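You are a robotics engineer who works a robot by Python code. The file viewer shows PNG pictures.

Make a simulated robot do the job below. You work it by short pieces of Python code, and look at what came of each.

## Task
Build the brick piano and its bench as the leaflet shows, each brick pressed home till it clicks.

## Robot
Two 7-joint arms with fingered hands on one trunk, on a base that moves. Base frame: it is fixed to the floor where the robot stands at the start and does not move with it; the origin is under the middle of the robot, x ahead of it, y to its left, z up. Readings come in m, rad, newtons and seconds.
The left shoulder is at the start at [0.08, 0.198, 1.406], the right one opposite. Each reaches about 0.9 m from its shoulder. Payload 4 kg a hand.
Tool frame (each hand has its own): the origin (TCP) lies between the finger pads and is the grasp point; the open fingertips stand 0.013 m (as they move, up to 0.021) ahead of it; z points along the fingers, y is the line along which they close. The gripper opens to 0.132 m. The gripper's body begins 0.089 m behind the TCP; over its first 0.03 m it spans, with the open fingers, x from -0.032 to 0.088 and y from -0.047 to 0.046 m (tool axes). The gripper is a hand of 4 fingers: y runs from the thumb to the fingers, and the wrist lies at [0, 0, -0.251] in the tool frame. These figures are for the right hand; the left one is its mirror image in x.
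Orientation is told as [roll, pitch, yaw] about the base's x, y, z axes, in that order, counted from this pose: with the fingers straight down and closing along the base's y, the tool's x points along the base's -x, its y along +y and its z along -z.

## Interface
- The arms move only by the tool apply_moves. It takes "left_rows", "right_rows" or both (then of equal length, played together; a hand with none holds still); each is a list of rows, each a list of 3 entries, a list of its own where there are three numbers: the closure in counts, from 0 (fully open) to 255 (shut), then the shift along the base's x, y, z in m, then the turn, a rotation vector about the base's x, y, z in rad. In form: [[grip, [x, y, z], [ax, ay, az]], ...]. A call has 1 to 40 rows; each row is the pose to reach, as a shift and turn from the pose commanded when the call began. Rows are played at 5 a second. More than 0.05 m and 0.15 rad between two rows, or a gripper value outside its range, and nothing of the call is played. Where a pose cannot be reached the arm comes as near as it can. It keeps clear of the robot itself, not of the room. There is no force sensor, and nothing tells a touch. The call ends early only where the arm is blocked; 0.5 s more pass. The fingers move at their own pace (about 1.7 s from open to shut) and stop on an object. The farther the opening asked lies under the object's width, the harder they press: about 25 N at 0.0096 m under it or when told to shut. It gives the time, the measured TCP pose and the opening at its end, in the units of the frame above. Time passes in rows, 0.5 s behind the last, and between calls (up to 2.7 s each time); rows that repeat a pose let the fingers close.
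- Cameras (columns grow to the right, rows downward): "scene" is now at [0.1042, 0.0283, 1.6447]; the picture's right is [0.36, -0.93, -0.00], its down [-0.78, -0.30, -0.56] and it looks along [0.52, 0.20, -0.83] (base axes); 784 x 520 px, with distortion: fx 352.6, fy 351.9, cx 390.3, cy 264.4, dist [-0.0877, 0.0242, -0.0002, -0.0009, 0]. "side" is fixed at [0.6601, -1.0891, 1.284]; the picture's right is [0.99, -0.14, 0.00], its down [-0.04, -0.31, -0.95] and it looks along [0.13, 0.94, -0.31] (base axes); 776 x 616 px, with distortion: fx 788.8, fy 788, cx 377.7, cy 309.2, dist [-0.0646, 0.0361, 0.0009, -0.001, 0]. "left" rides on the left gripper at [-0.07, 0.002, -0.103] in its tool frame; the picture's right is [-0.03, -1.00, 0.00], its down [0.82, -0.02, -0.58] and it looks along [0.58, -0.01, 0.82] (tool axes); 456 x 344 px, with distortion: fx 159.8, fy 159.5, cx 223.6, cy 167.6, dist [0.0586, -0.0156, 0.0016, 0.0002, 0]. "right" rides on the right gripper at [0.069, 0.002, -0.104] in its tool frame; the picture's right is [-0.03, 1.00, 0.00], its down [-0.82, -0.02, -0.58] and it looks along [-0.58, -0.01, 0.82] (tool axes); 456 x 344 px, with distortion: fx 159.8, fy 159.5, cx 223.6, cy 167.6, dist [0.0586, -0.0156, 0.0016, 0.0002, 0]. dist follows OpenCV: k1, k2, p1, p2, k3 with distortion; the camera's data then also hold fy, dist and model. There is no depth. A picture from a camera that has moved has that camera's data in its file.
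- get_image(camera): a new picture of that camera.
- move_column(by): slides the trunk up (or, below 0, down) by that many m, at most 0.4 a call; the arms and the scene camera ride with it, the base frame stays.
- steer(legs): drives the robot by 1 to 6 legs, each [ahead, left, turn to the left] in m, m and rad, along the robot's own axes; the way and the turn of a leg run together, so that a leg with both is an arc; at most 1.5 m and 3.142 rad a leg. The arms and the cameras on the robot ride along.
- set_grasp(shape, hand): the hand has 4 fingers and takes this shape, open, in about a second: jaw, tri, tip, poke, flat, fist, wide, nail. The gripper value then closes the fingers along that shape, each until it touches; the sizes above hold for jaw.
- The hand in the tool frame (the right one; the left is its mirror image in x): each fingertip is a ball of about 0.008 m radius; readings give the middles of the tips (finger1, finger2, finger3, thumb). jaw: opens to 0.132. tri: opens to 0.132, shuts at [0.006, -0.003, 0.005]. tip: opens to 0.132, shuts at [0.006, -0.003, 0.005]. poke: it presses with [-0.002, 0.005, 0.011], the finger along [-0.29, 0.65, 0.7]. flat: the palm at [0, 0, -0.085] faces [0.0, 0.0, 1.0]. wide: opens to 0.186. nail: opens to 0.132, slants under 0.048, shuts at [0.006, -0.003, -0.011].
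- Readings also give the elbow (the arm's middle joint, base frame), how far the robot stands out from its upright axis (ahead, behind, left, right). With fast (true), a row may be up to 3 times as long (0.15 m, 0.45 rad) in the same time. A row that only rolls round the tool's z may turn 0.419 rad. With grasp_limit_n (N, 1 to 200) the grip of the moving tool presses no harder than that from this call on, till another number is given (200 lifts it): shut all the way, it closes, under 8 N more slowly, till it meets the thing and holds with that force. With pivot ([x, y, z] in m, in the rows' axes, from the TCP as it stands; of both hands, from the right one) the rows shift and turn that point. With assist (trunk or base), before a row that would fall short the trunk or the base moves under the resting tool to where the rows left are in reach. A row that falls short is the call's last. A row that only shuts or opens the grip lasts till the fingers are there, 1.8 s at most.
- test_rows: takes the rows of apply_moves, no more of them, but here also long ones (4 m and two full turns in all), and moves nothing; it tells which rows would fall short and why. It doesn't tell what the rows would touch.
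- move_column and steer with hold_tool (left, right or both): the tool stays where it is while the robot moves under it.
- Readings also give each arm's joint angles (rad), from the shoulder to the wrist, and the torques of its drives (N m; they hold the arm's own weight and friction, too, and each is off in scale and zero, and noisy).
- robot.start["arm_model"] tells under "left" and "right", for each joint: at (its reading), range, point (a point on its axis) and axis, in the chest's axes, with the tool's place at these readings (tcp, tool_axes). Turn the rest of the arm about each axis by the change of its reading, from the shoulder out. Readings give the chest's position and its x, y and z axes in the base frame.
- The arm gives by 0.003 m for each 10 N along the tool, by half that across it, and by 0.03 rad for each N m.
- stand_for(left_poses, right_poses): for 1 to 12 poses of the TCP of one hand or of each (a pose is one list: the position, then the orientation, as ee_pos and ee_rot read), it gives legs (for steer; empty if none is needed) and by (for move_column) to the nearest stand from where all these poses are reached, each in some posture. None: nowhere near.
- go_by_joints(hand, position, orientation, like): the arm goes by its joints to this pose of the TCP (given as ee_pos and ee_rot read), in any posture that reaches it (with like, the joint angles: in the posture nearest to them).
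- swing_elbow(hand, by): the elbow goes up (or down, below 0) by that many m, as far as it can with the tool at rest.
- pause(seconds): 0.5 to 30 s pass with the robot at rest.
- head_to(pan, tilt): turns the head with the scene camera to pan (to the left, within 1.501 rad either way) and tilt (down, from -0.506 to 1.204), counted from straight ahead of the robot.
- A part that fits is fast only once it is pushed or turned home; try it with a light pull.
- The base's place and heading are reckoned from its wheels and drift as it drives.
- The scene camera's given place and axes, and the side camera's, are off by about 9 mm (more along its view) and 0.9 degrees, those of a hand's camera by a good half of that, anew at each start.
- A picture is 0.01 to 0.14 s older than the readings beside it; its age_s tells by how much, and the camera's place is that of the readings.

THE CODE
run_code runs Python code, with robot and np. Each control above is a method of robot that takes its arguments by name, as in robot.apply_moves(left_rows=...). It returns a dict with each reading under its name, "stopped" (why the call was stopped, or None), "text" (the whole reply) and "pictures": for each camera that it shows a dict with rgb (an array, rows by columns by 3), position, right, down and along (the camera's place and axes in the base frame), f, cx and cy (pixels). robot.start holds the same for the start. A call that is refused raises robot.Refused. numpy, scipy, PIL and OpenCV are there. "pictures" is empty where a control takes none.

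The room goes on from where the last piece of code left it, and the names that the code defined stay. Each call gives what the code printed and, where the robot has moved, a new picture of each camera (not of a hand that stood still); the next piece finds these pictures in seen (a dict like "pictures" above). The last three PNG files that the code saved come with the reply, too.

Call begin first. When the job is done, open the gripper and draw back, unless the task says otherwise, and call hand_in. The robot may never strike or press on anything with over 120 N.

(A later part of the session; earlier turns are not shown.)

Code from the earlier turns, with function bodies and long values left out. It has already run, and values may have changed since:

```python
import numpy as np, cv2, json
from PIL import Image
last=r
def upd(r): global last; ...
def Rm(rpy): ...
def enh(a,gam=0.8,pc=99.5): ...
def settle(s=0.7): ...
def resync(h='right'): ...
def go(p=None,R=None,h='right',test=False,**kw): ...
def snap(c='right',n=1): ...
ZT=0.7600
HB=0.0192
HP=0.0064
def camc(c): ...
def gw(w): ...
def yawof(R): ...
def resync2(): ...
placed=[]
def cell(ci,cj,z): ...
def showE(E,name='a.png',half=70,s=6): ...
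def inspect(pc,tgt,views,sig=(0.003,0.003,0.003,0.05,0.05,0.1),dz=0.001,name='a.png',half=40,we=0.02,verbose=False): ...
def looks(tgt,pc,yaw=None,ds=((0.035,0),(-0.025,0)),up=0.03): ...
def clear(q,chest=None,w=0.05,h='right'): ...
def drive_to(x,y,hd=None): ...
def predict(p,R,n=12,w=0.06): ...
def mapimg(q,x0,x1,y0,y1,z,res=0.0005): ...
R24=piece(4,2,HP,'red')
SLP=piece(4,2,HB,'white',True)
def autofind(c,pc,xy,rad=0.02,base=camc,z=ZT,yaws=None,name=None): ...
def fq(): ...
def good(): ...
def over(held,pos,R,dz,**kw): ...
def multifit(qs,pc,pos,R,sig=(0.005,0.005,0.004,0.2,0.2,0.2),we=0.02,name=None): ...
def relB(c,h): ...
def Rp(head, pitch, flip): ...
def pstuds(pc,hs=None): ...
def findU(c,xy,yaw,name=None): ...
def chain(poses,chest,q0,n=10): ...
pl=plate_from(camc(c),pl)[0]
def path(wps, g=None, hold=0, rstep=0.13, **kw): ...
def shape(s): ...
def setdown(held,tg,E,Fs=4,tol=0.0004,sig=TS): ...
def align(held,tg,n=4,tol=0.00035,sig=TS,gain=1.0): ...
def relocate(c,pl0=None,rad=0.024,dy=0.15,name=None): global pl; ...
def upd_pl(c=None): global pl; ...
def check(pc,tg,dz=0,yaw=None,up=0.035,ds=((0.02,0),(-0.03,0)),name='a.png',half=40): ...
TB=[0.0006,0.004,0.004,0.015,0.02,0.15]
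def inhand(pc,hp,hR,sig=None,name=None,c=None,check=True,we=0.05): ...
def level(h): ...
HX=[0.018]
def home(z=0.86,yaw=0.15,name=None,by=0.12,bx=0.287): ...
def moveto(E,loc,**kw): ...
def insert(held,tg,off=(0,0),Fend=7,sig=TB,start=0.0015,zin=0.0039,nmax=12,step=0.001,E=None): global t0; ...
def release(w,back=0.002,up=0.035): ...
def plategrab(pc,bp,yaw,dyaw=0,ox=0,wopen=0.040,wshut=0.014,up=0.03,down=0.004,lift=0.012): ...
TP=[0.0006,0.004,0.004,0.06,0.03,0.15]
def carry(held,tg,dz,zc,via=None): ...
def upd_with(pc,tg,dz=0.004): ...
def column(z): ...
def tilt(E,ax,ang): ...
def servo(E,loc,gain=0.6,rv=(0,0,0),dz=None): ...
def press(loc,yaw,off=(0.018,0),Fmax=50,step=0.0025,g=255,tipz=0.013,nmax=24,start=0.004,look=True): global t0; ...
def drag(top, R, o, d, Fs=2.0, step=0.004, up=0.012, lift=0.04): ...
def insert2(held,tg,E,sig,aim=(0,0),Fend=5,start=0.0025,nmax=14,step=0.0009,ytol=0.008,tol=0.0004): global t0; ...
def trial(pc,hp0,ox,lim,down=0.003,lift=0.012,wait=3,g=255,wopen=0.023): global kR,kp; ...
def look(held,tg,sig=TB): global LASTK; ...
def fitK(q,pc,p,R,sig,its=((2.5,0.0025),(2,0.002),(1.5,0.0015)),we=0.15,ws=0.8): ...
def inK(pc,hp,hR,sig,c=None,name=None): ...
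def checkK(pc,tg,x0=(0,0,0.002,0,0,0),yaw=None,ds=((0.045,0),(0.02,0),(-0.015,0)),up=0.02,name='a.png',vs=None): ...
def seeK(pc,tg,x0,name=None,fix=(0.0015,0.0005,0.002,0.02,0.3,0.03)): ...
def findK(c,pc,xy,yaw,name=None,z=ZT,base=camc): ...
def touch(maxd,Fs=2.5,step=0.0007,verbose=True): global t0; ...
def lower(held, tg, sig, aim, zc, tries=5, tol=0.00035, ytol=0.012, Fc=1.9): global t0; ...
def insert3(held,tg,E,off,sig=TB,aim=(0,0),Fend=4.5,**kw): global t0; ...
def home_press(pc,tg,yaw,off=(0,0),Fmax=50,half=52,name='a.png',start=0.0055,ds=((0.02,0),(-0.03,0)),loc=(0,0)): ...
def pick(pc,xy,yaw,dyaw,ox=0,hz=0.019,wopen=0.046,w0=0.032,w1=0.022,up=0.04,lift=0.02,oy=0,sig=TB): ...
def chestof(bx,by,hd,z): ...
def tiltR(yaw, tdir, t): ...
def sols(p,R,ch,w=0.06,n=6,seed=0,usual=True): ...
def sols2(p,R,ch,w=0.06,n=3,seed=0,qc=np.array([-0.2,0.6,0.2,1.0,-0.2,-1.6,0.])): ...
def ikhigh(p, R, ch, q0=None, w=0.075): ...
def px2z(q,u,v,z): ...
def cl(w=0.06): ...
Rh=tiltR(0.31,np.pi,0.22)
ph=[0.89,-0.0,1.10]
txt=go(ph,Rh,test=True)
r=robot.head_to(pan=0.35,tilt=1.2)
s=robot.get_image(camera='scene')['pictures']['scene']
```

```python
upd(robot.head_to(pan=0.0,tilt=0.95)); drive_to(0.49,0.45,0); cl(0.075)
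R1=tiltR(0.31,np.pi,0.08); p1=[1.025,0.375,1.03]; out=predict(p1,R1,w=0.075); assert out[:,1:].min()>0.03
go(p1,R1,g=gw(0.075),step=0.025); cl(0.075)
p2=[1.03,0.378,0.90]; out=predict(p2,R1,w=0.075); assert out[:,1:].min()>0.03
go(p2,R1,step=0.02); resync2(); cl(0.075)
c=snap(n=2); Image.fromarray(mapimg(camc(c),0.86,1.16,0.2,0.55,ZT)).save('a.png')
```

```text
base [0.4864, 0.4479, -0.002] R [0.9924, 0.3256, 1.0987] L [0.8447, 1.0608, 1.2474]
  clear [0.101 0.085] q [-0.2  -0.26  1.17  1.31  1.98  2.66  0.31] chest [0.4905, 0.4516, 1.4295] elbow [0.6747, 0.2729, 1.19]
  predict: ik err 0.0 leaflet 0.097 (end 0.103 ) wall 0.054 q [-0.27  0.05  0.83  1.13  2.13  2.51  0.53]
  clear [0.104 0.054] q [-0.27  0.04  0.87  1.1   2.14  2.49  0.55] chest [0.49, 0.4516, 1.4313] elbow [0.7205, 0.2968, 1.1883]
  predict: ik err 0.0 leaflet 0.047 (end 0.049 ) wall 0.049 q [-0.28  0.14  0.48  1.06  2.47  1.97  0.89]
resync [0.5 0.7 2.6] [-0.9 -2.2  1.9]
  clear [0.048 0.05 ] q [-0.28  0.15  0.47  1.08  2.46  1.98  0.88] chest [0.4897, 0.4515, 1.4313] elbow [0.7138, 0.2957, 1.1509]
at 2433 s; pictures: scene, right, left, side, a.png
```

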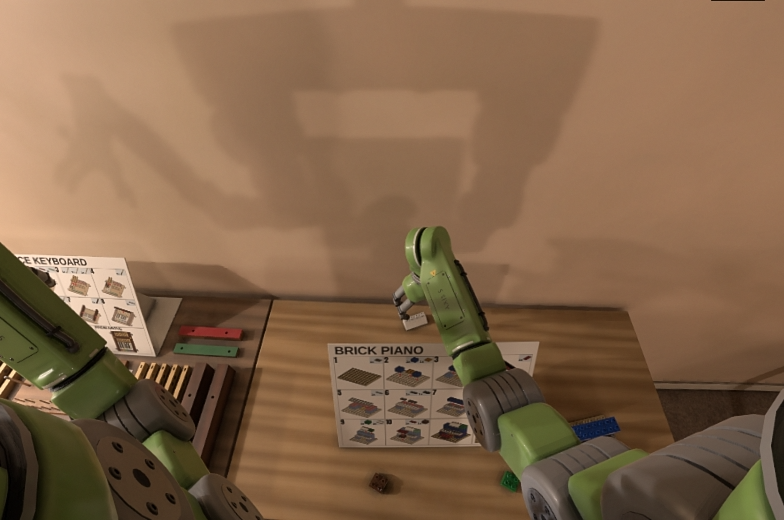

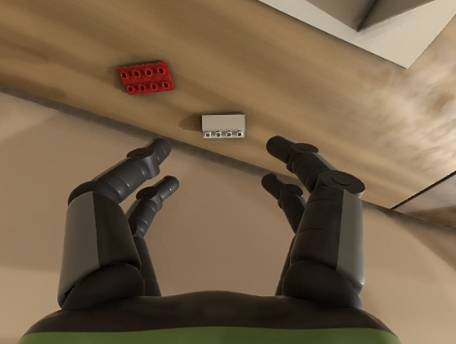

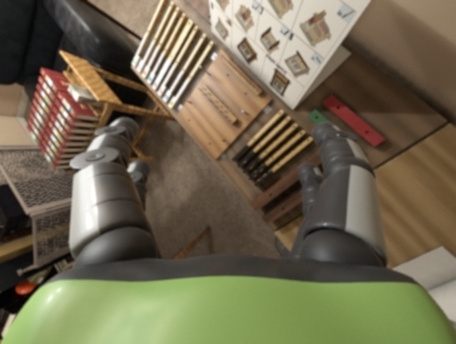

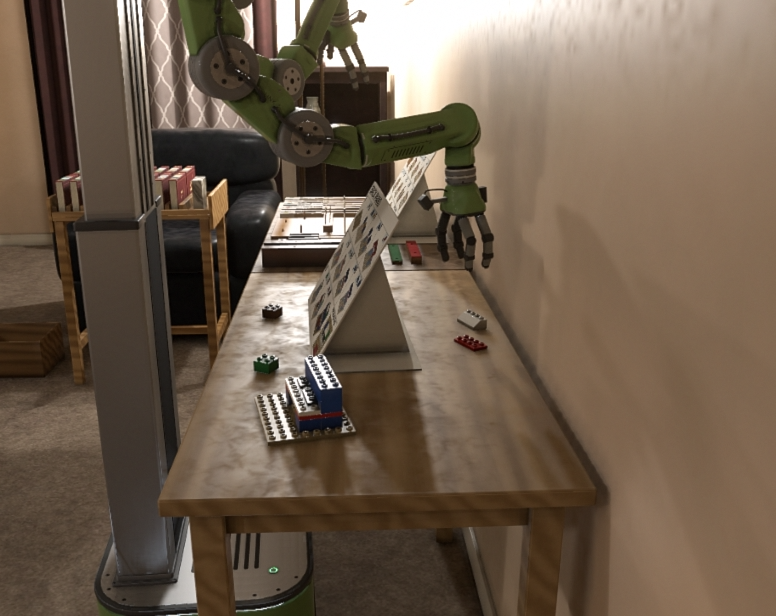

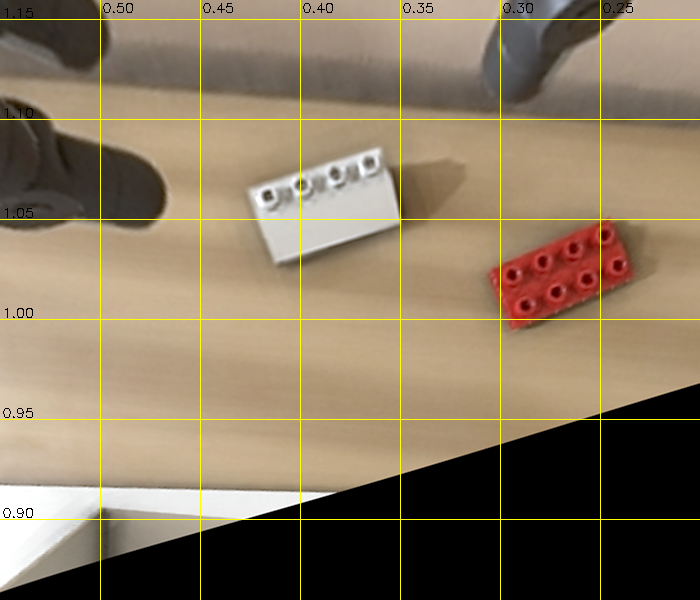

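```python
sp,sR=autofind(c,SLP,(1.052,0.386),0.006,yaws=np.arange(-1.4,-1.1,0.02),name='a.png')
rp,rR=autofind(c,R24,(1.02,0.268),0.01,yaws=np.arange(-1.4,-1.0,0.02),name='b.png')
ys=yawof(sR); Rg=Rm([0,0,ys+np.pi/2]); pg=sp+sR@[0,0.003,0.013]-Rg@np.array([-0.018,0,0.005]); print(pg, SLP)
z=last['chest position'][2]
for bx in (0.45,0.46,0.47,0.486):
    for dz in (0,0.04):
        o=ikhigh(pg+[0,0,dz],Rg,chestof(bx,0.448,0,z),w=0.075)
        if o: print(bx,dz,[(float(round(q[3],2)),float(round(c_[0],3))) for c_,q in o], round(o[0][0][1],3))
predict(pg,Rg,w=0.075)
```

```text
auto score 0.45
  found [1.0513 0.3857 0.76  ] -1.2545 studs 4/4 rms 0.06
  auto score 0.43
  found [1.0218 0.2718 0.76  ] -1.1624 studs 8/8 rms 0.07
[1.0371 0.381  0.778 ] {'nx': 4, 'ny': 2, 'h': 0.0192, 'col': 'white', 'slope': True}
0.45 0.04 [(0.06, 0.071), (0.16, 0.065), (0.26, 0.059), (0.36, 0.055), (0.46, 0.05), (0.56, 0.046), (0.66, 0.043), (0.76, 0.043)] 0.036
0.46 0.04 [(0.06, 0.067), (0.16, 0.062), (0.26, 0.056), (0.36, 0.051), (0.46, 0.046), (0.56, 0.042), (0.66, 0.038), (0.76, 0.036), (0.86, 0.035)] 0.036
0.47 0 [(0.06, 0.054), (0.16, 0.047), (0.26, 0.041), (0.36, 0.035), (0.46, 0.031), (0.56, 0.029)] 0.037
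0.47 0.04 [(0.06, 0.065), (0.16, 0.059), (0.26, 0.054), (0.36, 0.049), (0.46, 0.044), (0.56, 0.039), (0.66, 0.035), (0.76, 0.032), (0.86, 0.029), (0.96, 0.029)] 0.036
0.486 0 [(0.06, 0.045), (0.16, 0.04), (0.26, 0.033), (0.36, 0.028), (0.46, 0.023), (0.56, 0.018), (0.66, 0.015), (0.76, 0.013), (0.86, 0.015)] 0.036
0.486 0.04 [(0.06, 0.062), (0.16, 0.057), (0.26, 0.052), (0.36, 0.046), (0.46, 0.041), (0.56, 0.036), (0.66, 0.032), (0.76, 0.028), (0.86, 0.024), (0.96, 0.022), (1.06, 0.021)] 0.036
  predict: ik err 0.0 leaflet 0.016 (end 0.016 ) wall 0.037 q [-0.27  0.56  0.05  0.61  2.73  1.43  1.11]
at 2433 s; pictures: a.png, b.png
```

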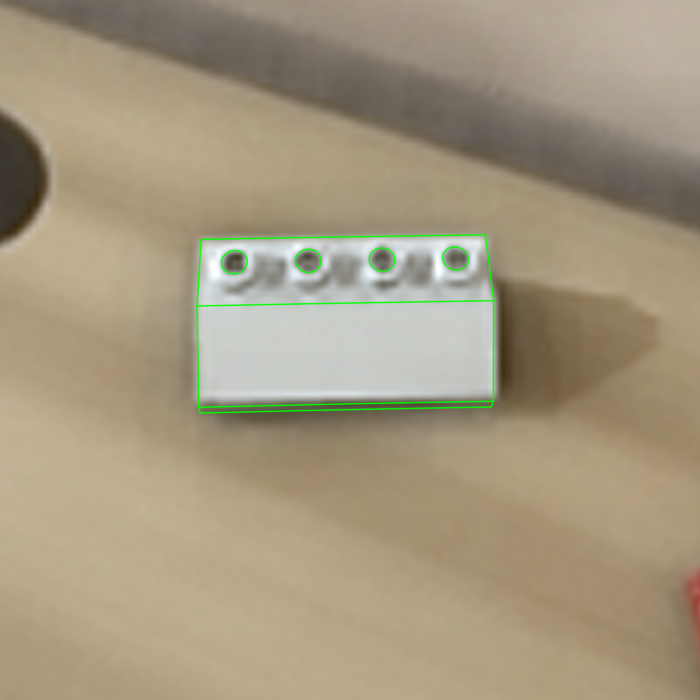

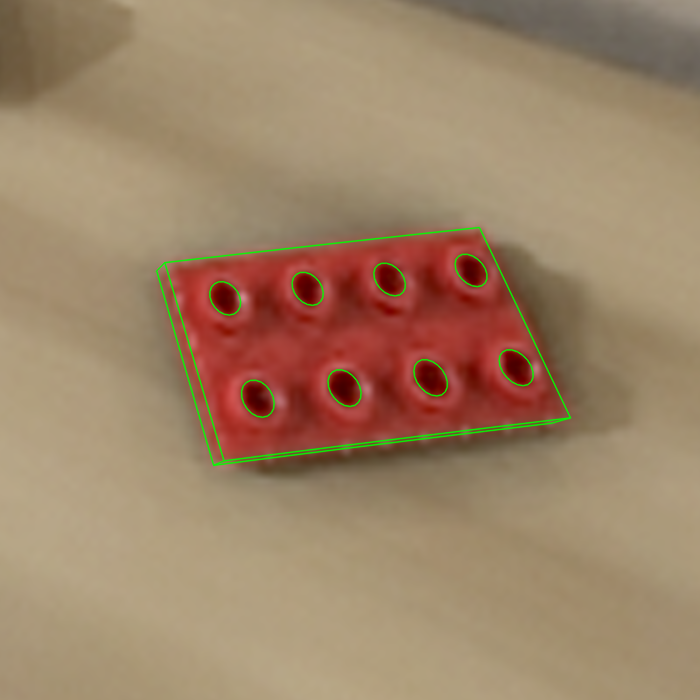

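```python
out=predict(pg+[0,0,0.04],Rg,w=0.075); go(pg+[0,0,0.04],Rg,step=0.015); cl(0.075)
r=robot.swing_elbow(hand='right',by=0.04); upd(r); print([l for l in r['text'].split('\n') if 'elbow' in l or 'short' in l]); settle(); cl(0.075); resync2()
out=predict(pg,Rg,w=0.075)
```

```text
predict: ik err 0.0 leaflet 0.027 (end 0.027 ) wall 0.037 q [-0.27  0.41  0.2   0.78  2.64  1.66  1.02]
  clear [0.027 0.036] q [-0.27  0.42  0.19  0.77  2.64  1.66  1.02] chest [0.4902, 0.4516, 1.4313] elbow [0.7537, 0.3047, 1.1631]
['left_elbow: [0.6748, 0.7577, 1.2308]', 'right_elbow: [0.7653, 0.3096, 1.1964]']
  clear [0.048 0.036] q [-0.27  0.32  0.57  0.38  2.7   1.51  1.08] chest [0.4896, 0.4521, 1.4331] elbow [0.7636, 0.307, 1.1987]
resync [-0.4 -0.5  0.5] [ 0.   3.2 -7.3]
  predict: ik err 0.0 leaflet 0.031 (end 0.031 ) wall 0.036 q [-0.27  0.51  0.29  0.31  2.77  1.31  1.15]
at 2437 s; pictures: scene, right, side
```

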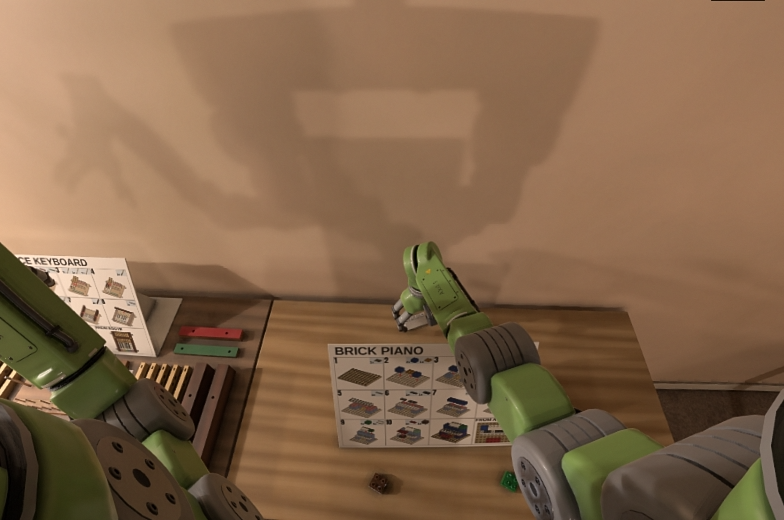

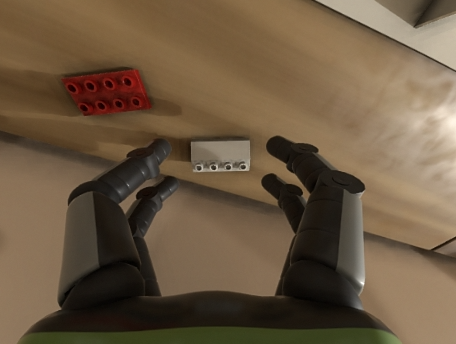

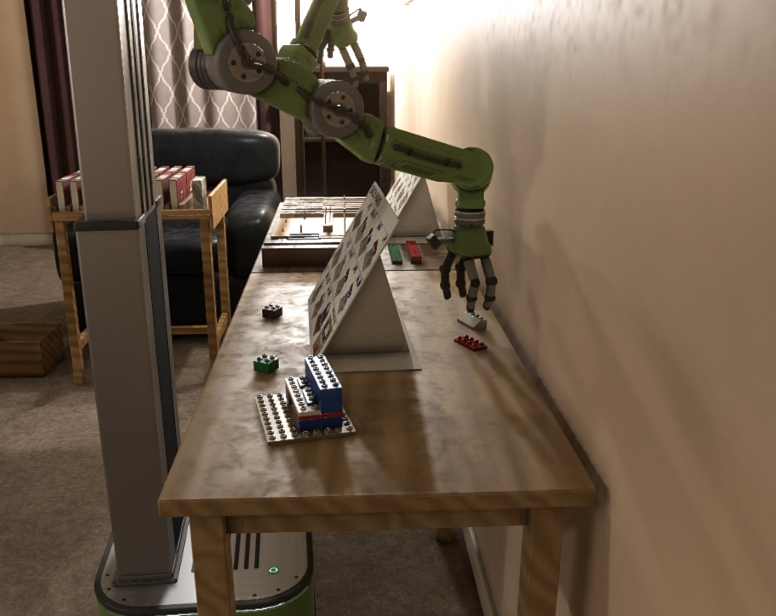

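```python
held=pick(SLP,sp[:2],ys,np.pi/2,ox=-0.015,hz=0.019,wopen=0.075,w0=0.064,w1=0.054); cl(0.055); print(TB,TP,HX)
```

```text
resync [ 0.2  0.8 -0.5] [-2.5 -1.9  3.7]
  found [1.0508 0.3851 0.76  ] -1.2533 studs 4/4 rms 0.11
  found [1.0517 0.386  0.76  ] -1.2532 studs 4/4 rms 0.13
  inhand [-14.02   0.24  17.69] [   -0.    -0. -1571.] w 0.0742 studs 4/4 rms 0.04 t 2442.5
  inhand [-14.28   0.05  18.3 ] [    0.      0.  -1572.7] w 0.0742 studs 4/4 rms 0.04 t 2443.4
  inhand [-14.23   0.07  18.05] [    3.3     4.6 -1568.9] w 0.0552 studs 4/4 rms 0.03 t 2447.8
  clear [0.036 0.038] q [-0.26  0.38  0.47  0.37  2.74  1.44  1.1 ] chest [0.4895, 0.452, 1.4331] elbow [0.7697, 0.3068, 1.1959]
[0.0006, 0.004, 0.004, 0.015, 0.02, 0.15] [0.0006, 0.004, 0.004, 0.06, 0.03, 0.15] [np.float64(-0.014279274089426341)]
at 2448 s; pictures: scene, right, side, a.png
```

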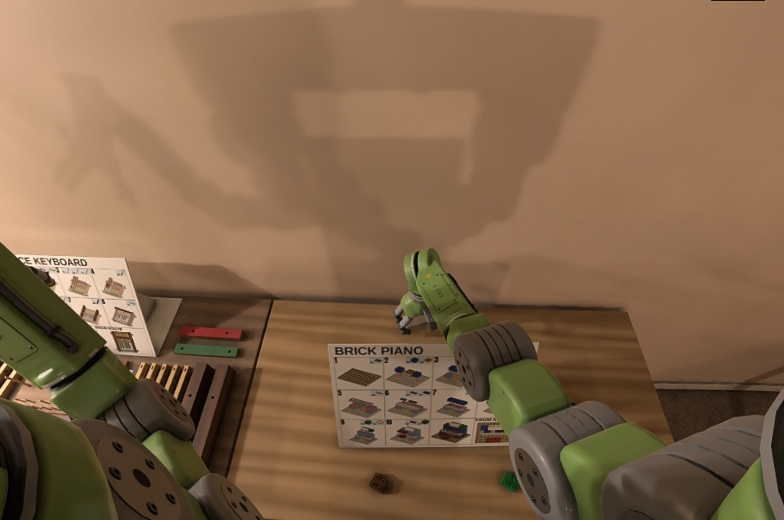

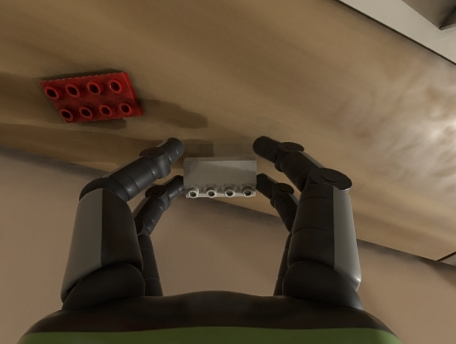

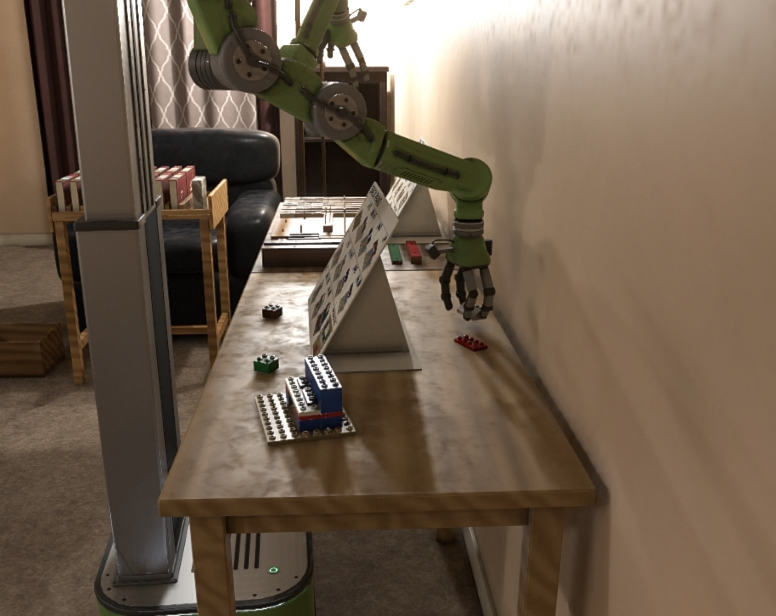

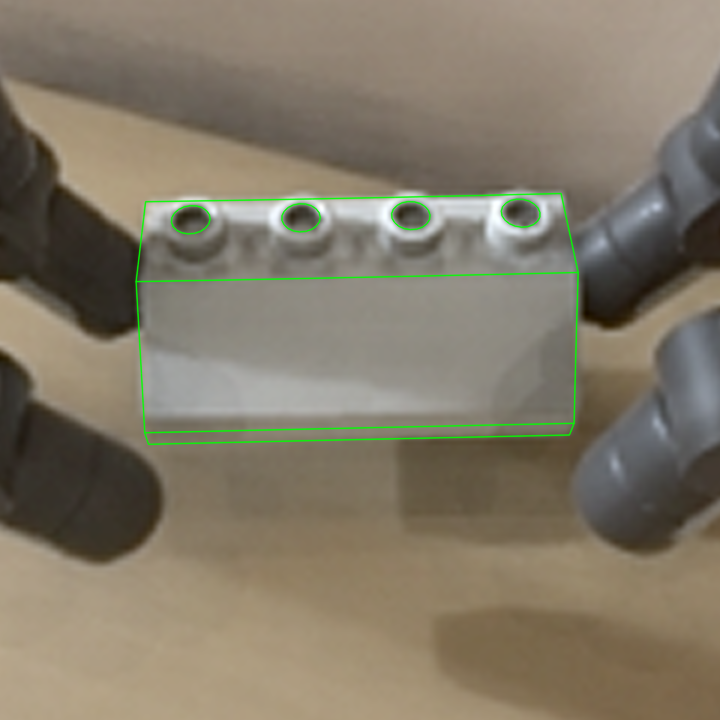

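```python
go([1.025,0.375,0.87],step=0.015); cl(0.055)
out=predict([1.0,0.33,0.89],[0,0,0.15],w=0.055); go([1.0,0.33,0.89],[0,0,0.15],step=0.015); cl(0.055)
q=np.array(last['right_joint angles']); z=last['chest position'][2]
cs=np.array([clear(q,chestof(0.486,y,0,z),w=0.055) for y in np.arange(0.45,0.15,-0.03)]+[clear(q,chestof(0.486-0.1*s,0.16-0.035*s,0,z),w=0.055) for s in np.linspace(0,1,6)]); print(np.round(cs.T,3))
assert cs.min()>0.035
drive_to(0.486,0.16); cl(0.055); drive_to(0.386,0.125,0); cl(0.055)
held=inhand(*level(held))
```

```text
clear [0.059 0.05 ] q [-0.26  0.09  0.87  0.47  2.62  1.72  0.98] chest [0.4885, 0.453, 1.4335] elbow [0.735, 0.2937, 1.1992]
  predict: ik err 0.0 leaflet 0.028 (end 0.028 ) wall 0.05 q [-0.17 -0.11  1.05  0.58  2.57  1.83  1.02]
  clear [0.026 0.069] q [-0.18 -0.12  1.05  0.59  2.57  1.83  1.02] chest [0.4884, 0.4527, 1.4335] elbow [0.6965, 0.2789, 1.193]
[[0.027 0.027 0.028 0.028 0.029 0.029 0.031 0.044 0.066 0.092 0.119 0.11  0.11  0.104 0.1   0.097 0.094]
 [0.068 0.065 0.062 0.059 0.056 0.054 0.051 0.048 0.045 0.042 0.039 0.04  0.06  0.079 0.098 0.118 0.137]]
Traceback (most recent call last):
  File "code205", line 5, in <module>
    assert cs.min()>0.035
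           ^^^^^^^^^^^^^^
AssertionError
at 2451 s; pictures: scene, right, side
```

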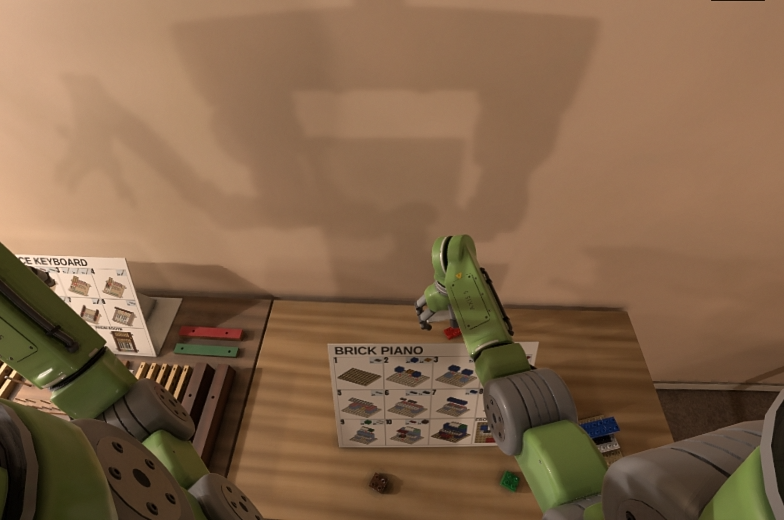

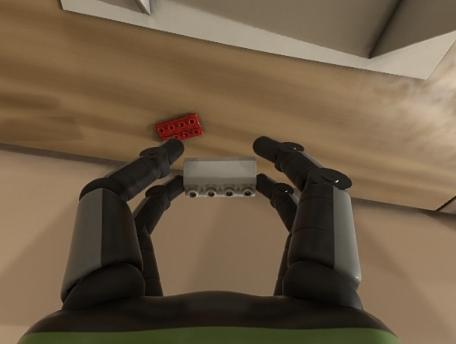

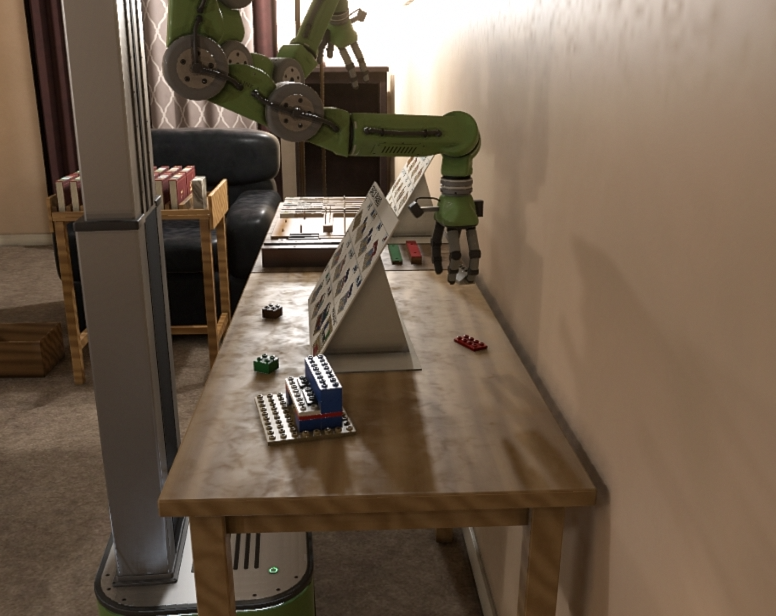

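```python
go([1.008,0.33,0.865],step=0.015); cl(0.055)
q=np.array(last['right_joint angles']); z=last['chest position'][2]
cs=np.array([clear(q,chestof(0.486,y,0,z),w=0.055) for y in np.arange(0.45,0.15,-0.03)]+[clear(q,chestof(0.486-0.1*s,0.16-0.035*s,0,z),w=0.055) for s in np.linspace(0,1,6)]); print(np.round(cs.T,3))
assert cs.min()>0.03
drive_to(0.483,0.17); cl(0.055); drive_to(0.386,0.125,0); cl(0.055)
held=inhand(*level(held))
```

```text
clear [0.046 0.059] q [-0.17 -0.03  0.93  0.55  2.61  1.74  1.05] chest [0.4893, 0.4508, 1.4336] elbow [0.7111, 0.2754, 1.1867]
[[0.047 0.047 0.047 0.048 0.048 0.048 0.05  0.06  0.078 0.101 0.127 0.118 0.117 0.113 0.108 0.106 0.103]
 [0.059 0.056 0.053 0.05  0.047 0.044 0.042 0.039 0.036 0.033 0.03  0.031 0.051 0.07  0.089 0.109 0.128]]
base [0.481, 0.1704, -0.001] R [1.0047, 0.051, 0.8646] L [0.8401, 0.7813, 1.2501]
  clear [0.108 0.036] q [-0.17 -0.04  0.93  0.55  2.61  1.74  1.05] chest [0.4859, 0.1735, 1.4333] elbow [0.7122, -0.0011, 1.1856]
base [0.3867, 0.1286, 0.0] R [0.9098, 0.0073, 0.8645] L [0.7449, 0.7371, 1.2495]
  clear [0.103 0.128] q [-0.17 -0.04  0.93  0.55  2.61  1.74  1.05] chest [0.3904, 0.1288, 1.4334] elbow [0.6112, -0.048, 1.1886]
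  inhand [-14.5   -0.13  18.05] [    0.      0.  -1573.9] w 0.0547 studs 4/4 rms 0.08 t 2465.9
at 2466 s; pictures: scene, right, left, side
```

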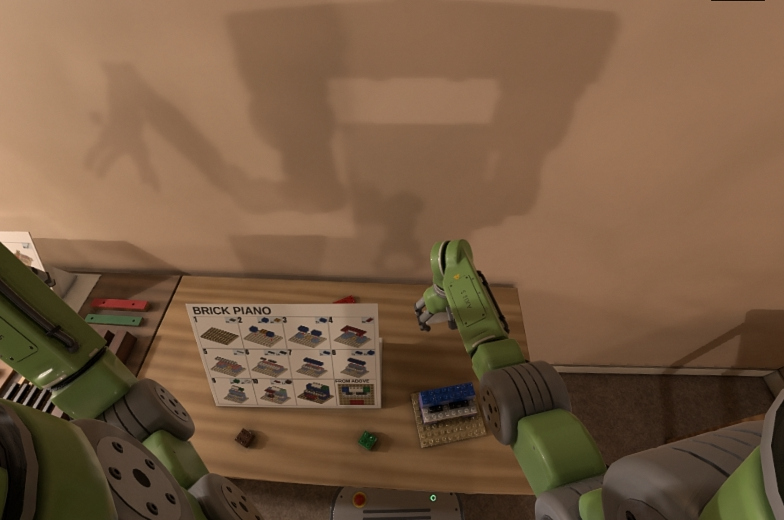

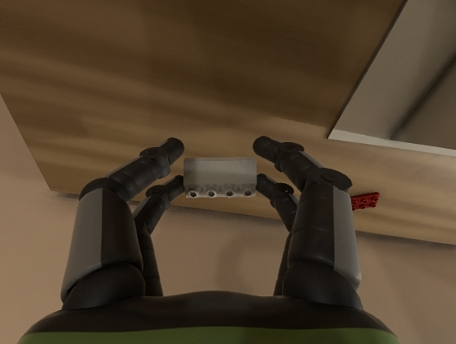

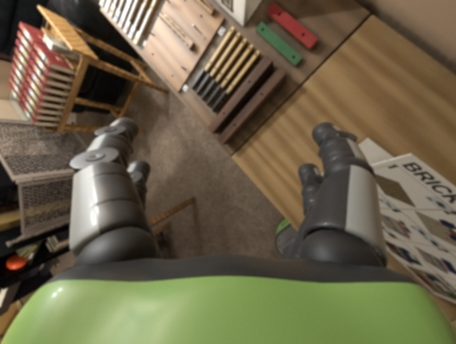

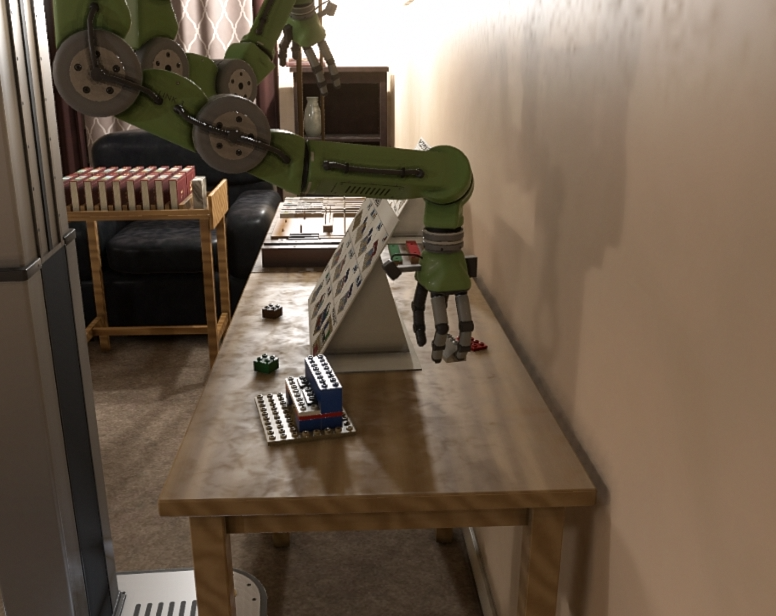

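```python
go([0.86,0.0,0.97],step=0.03); column(1.36); r=robot.swing_elbow(hand='right',by=-0.06); upd(r); settle(); resync(); cl()
go([0.74,pl[1],0.895],[0,0,0.15],step=0.02); resync2(); held=inhand(*level(held),sig=TB,name='b.png'); relocate(snap(n=2),name='a.png'); print(pl); cl()
```

```text
chest [0.3884, 0.1261, 1.3623]
  clear [0.09  0.176] q [-0.18 -0.38  1.3   0.91  2.31  2.3   0.75] chest [0.3898, 0.1279, 1.3389] elbow [0.5583, -0.058, 1.1093]
resync [-2.3  0.1  2. ] [ 1.1  6.2 -4. ]
  inhand [-14.59  -0.07  18.19] [    4.7     4.1 -1565.4] w 0.0547 studs 4/4 rms 0.04 t 2474.1
  relocate score 0.285 [ 0.6977 -0.0044  0.7708  0.1383]
  plate shift [0.4 0.1 0.4] 5.3 53 0.13
[ 0.6982 -0.0043  0.7708  0.1436]
  clear [0.105 0.298] q [-0.25 -0.91  1.38  1.37  2.28  2.33  0.82] chest [0.3888, 0.1266, 1.3395] elbow [0.4477, -0.08, 1.102]
at 2474 s; pictures: scene, right, left, side, b.png, a.png
```

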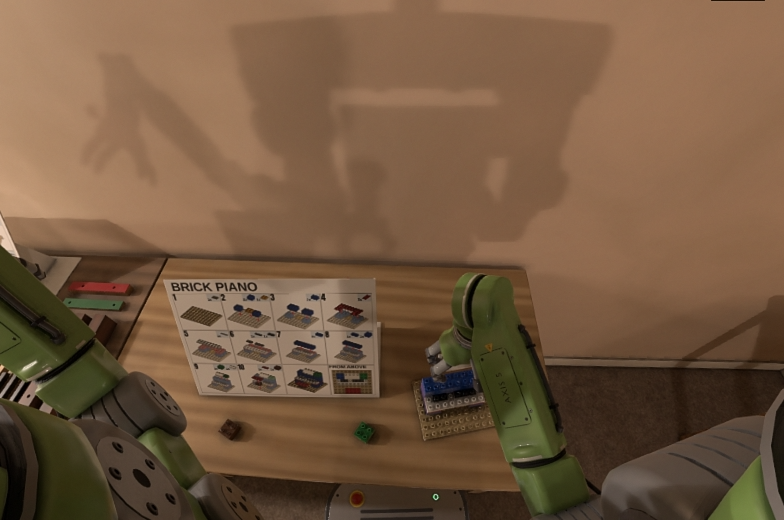

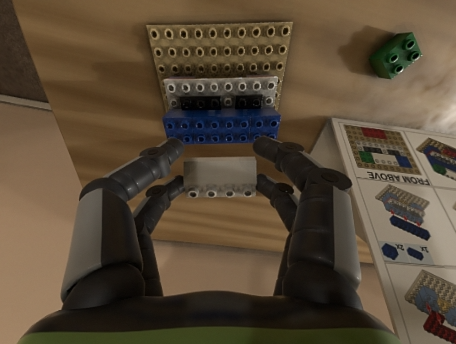

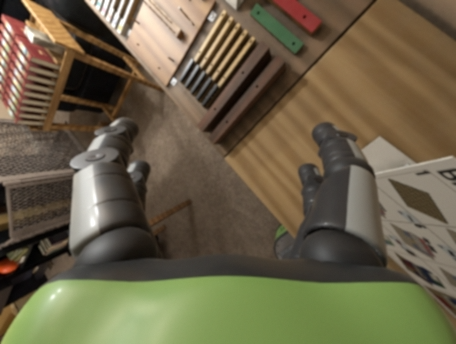

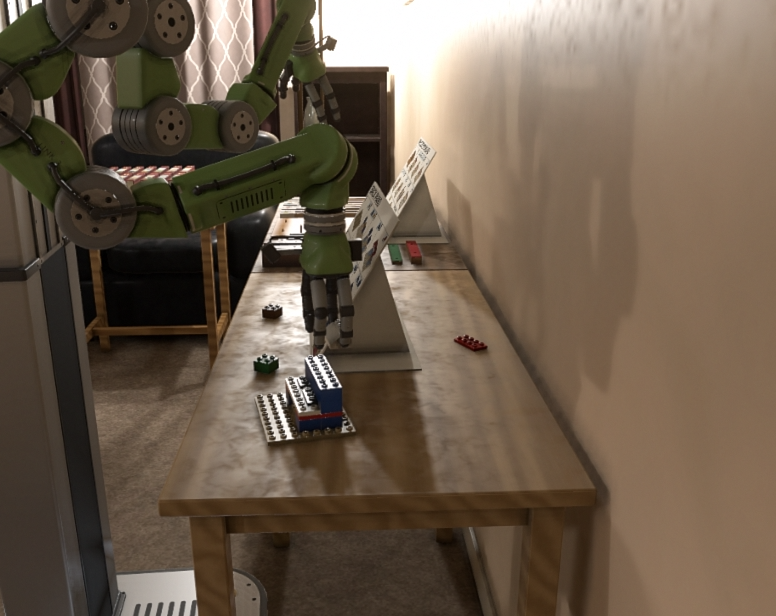

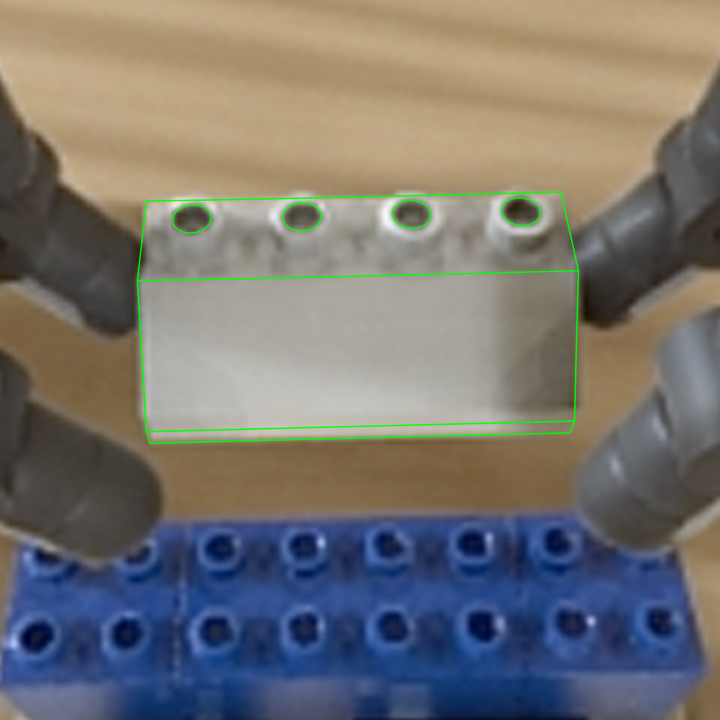

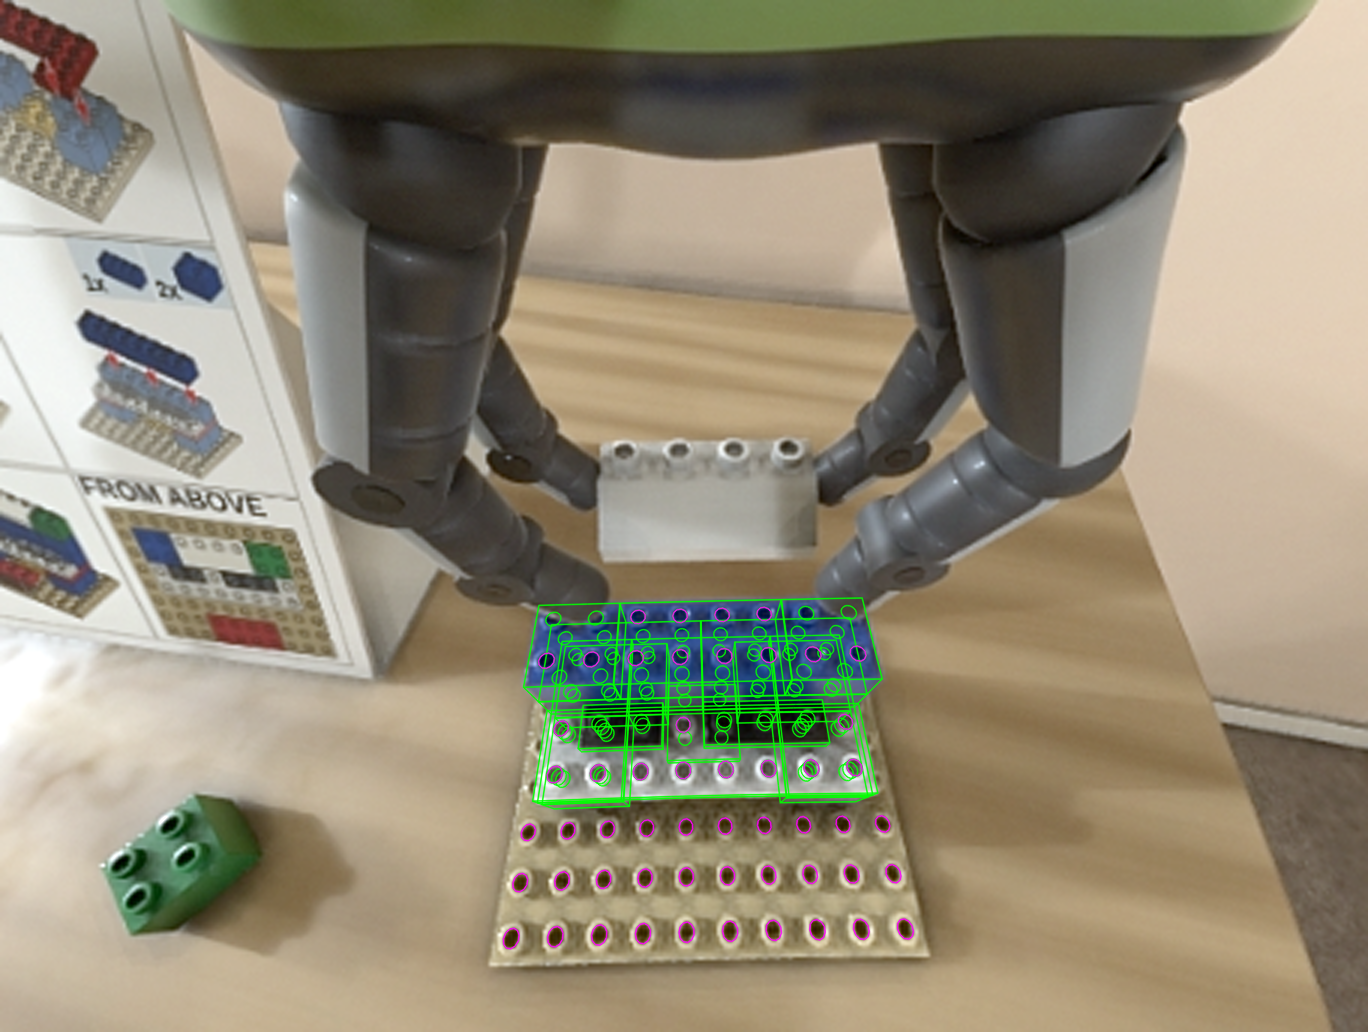

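```python
r=robot.swing_elbow(hand='right',by=-0.04); upd(r); settle(); resync2(); cl()
tg=(cell(4.5,5.5,3*HB+HP),-np.pi/2)
carry(level(held),tg,0.013,0.89)
upd_with(SLP,tg,0.013)
held,E=look(held,tg); showE(E,'b.png')
held,E=insert2(held,tg,E,TB,Fend=3.0); showE(E,'a.png')
```

```text
resync [ 0. -0.  0.] [0. 0. 0.]
  clear [0.105 0.298] q [-0.25 -0.91  1.38  1.37  2.28  2.33  0.82] chest [0.3888, 0.1266, 1.3395] elbow [0.4477, -0.08, 1.102]
  plate shift [-0.2  0.3  0.2] -7.6 39 0.13
  e [ 0.27 -0.07 12.81] r [ 4. -7.  6.] hp [-14.5  -0.1  18.3] studs 4/4 rms 0.05 | n 39 0.13 t-c [ 0.  -0.  -0.2]
  e [0.37 0.47 6.44] r [ 3. -4. -3.] hp [-14.5  -0.1  18.3] studs 4/4 rms 0.05 | n 39 0.12 t-c [ 0.4  0.5 -0.4]
   F  0.1  e [-0.04  0.03  5.73] r [ 2. -6. -3.] hp [-14.5  -0.1  18.3] studs 4/4 rms 0.05 | n 39 0.12 t-c [ 0.1  0.4 -0.3]
   F -0.1  e [-0.08  0.4   4.81] r [ 4. -5. -2.] hp [-14.6  -0.1  18.3] studs 4/4 rms 0.05 | n 39 0.14 t-c [ 0.   0.7 -0.3]
   F  1.3  e [ 0.33 -0.    4.2 ] r [ 6. -5.  8.] hp [-14.6  -0.   18.2] studs 4/4 rms 0.04 | n 39 0.11 t-c [0.4 0.5 0. ]
   F  4.1  e [0.72 0.02 3.59] r [ 6. -5.  3.] hp [-14.9   0.   18.3] studs 4/4 rms 0.04 | n 39 0.12 t-c [0.7 0.4 0.3]
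at 2484 s; pictures: scene, right, side, b.png, a.png
```

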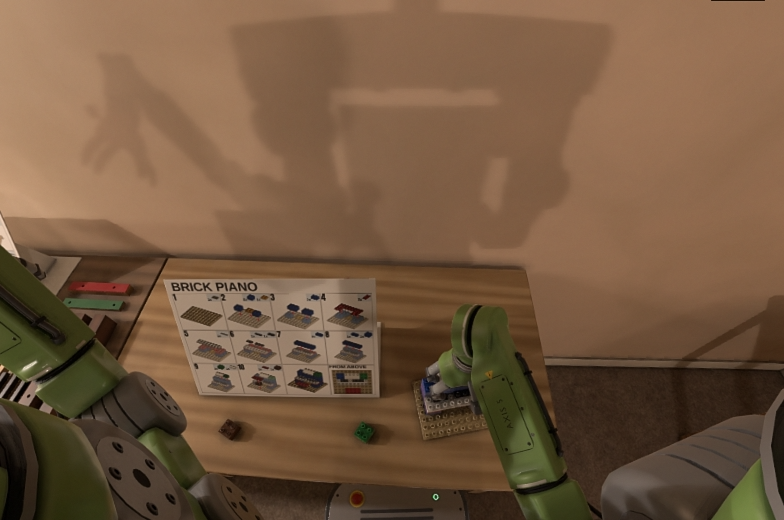

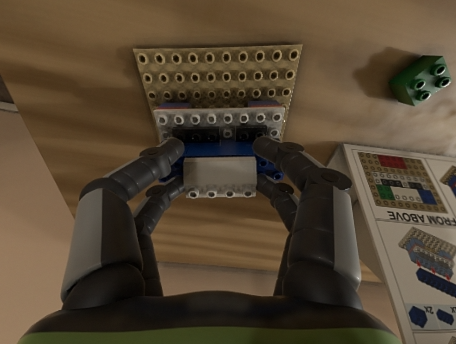

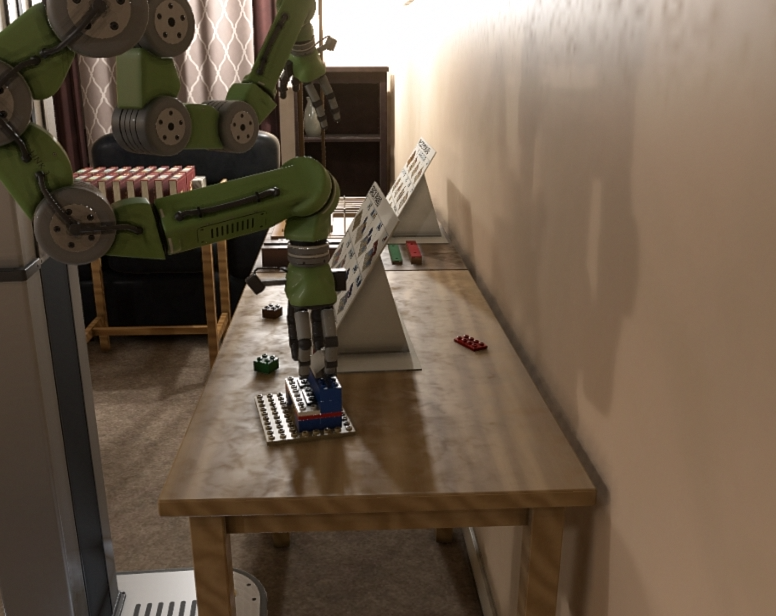

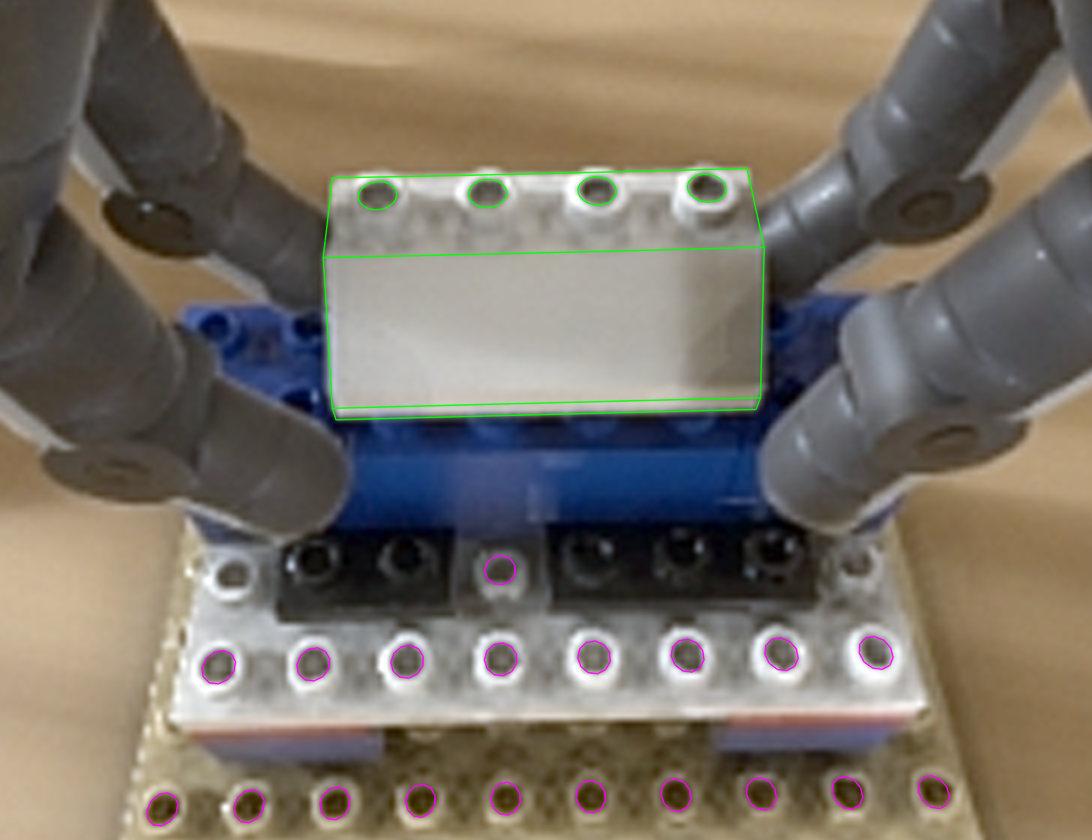

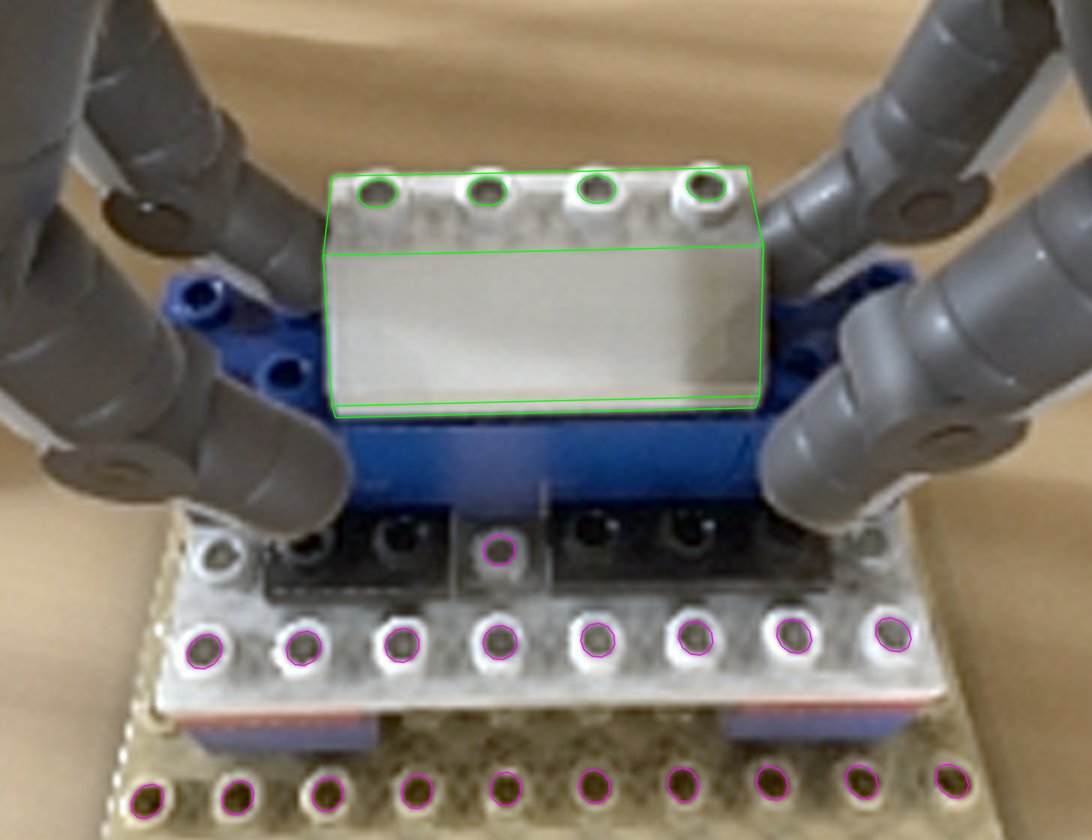

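```python
release(0.074,back=0.001,up=0.04); upd_with(SLP,tg,0.0035)
def check2(pc,tg,dz,half=52,name='a.png',yaws=(0,np.pi/2),ds=((0.015,0),)):
    idx=[i for i,p in enumerate(placed) if np.allclose(p[1],tg[0])]; keep=[placed.pop(i) for i in idx[::-1]]
    try:
        vs=sum([looks(tg,pc,yaw=pl[3]+y,ds=ds,up=0.035) for y in yaws],[])
        for v in vs: inspect(pc,tg,[v],dz=dz,name=None)
        return inspect(pc,tg,vs,dz=dz,name=name,half=half)[0]
    finally:
        for i,k in zip(idx,keep[::-1]): placed.insert(i,k)
x=check2(SLP,tg,0.0035)
```

```text
plate shift [-0.8 -1.   0.7] -8.2 43 0.11
INSPECT mm [0.44 0.54 3.81] top [0.42 0.02] mrad [22.5 -1.   8.3] [(135, 4)] 0.023 loc [(45, 0.15)]
INSPECT mm [0.01 0.76 3.38] top [0.21 0.41] mrad [15.1  8.7 -0.9] [(124, 4)] 0.017 loc [(35, 0.11)]
INSPECT mm [0.09 0.21 4.16] top [0.19 0.11] mrad [ 4.3  4.  -1.8] [(136, 4), (125, 4)] 0.024 loc [(45, 0.15), (35, 0.11)]
at 2495 s; pictures: scene, right, side, a.png
```

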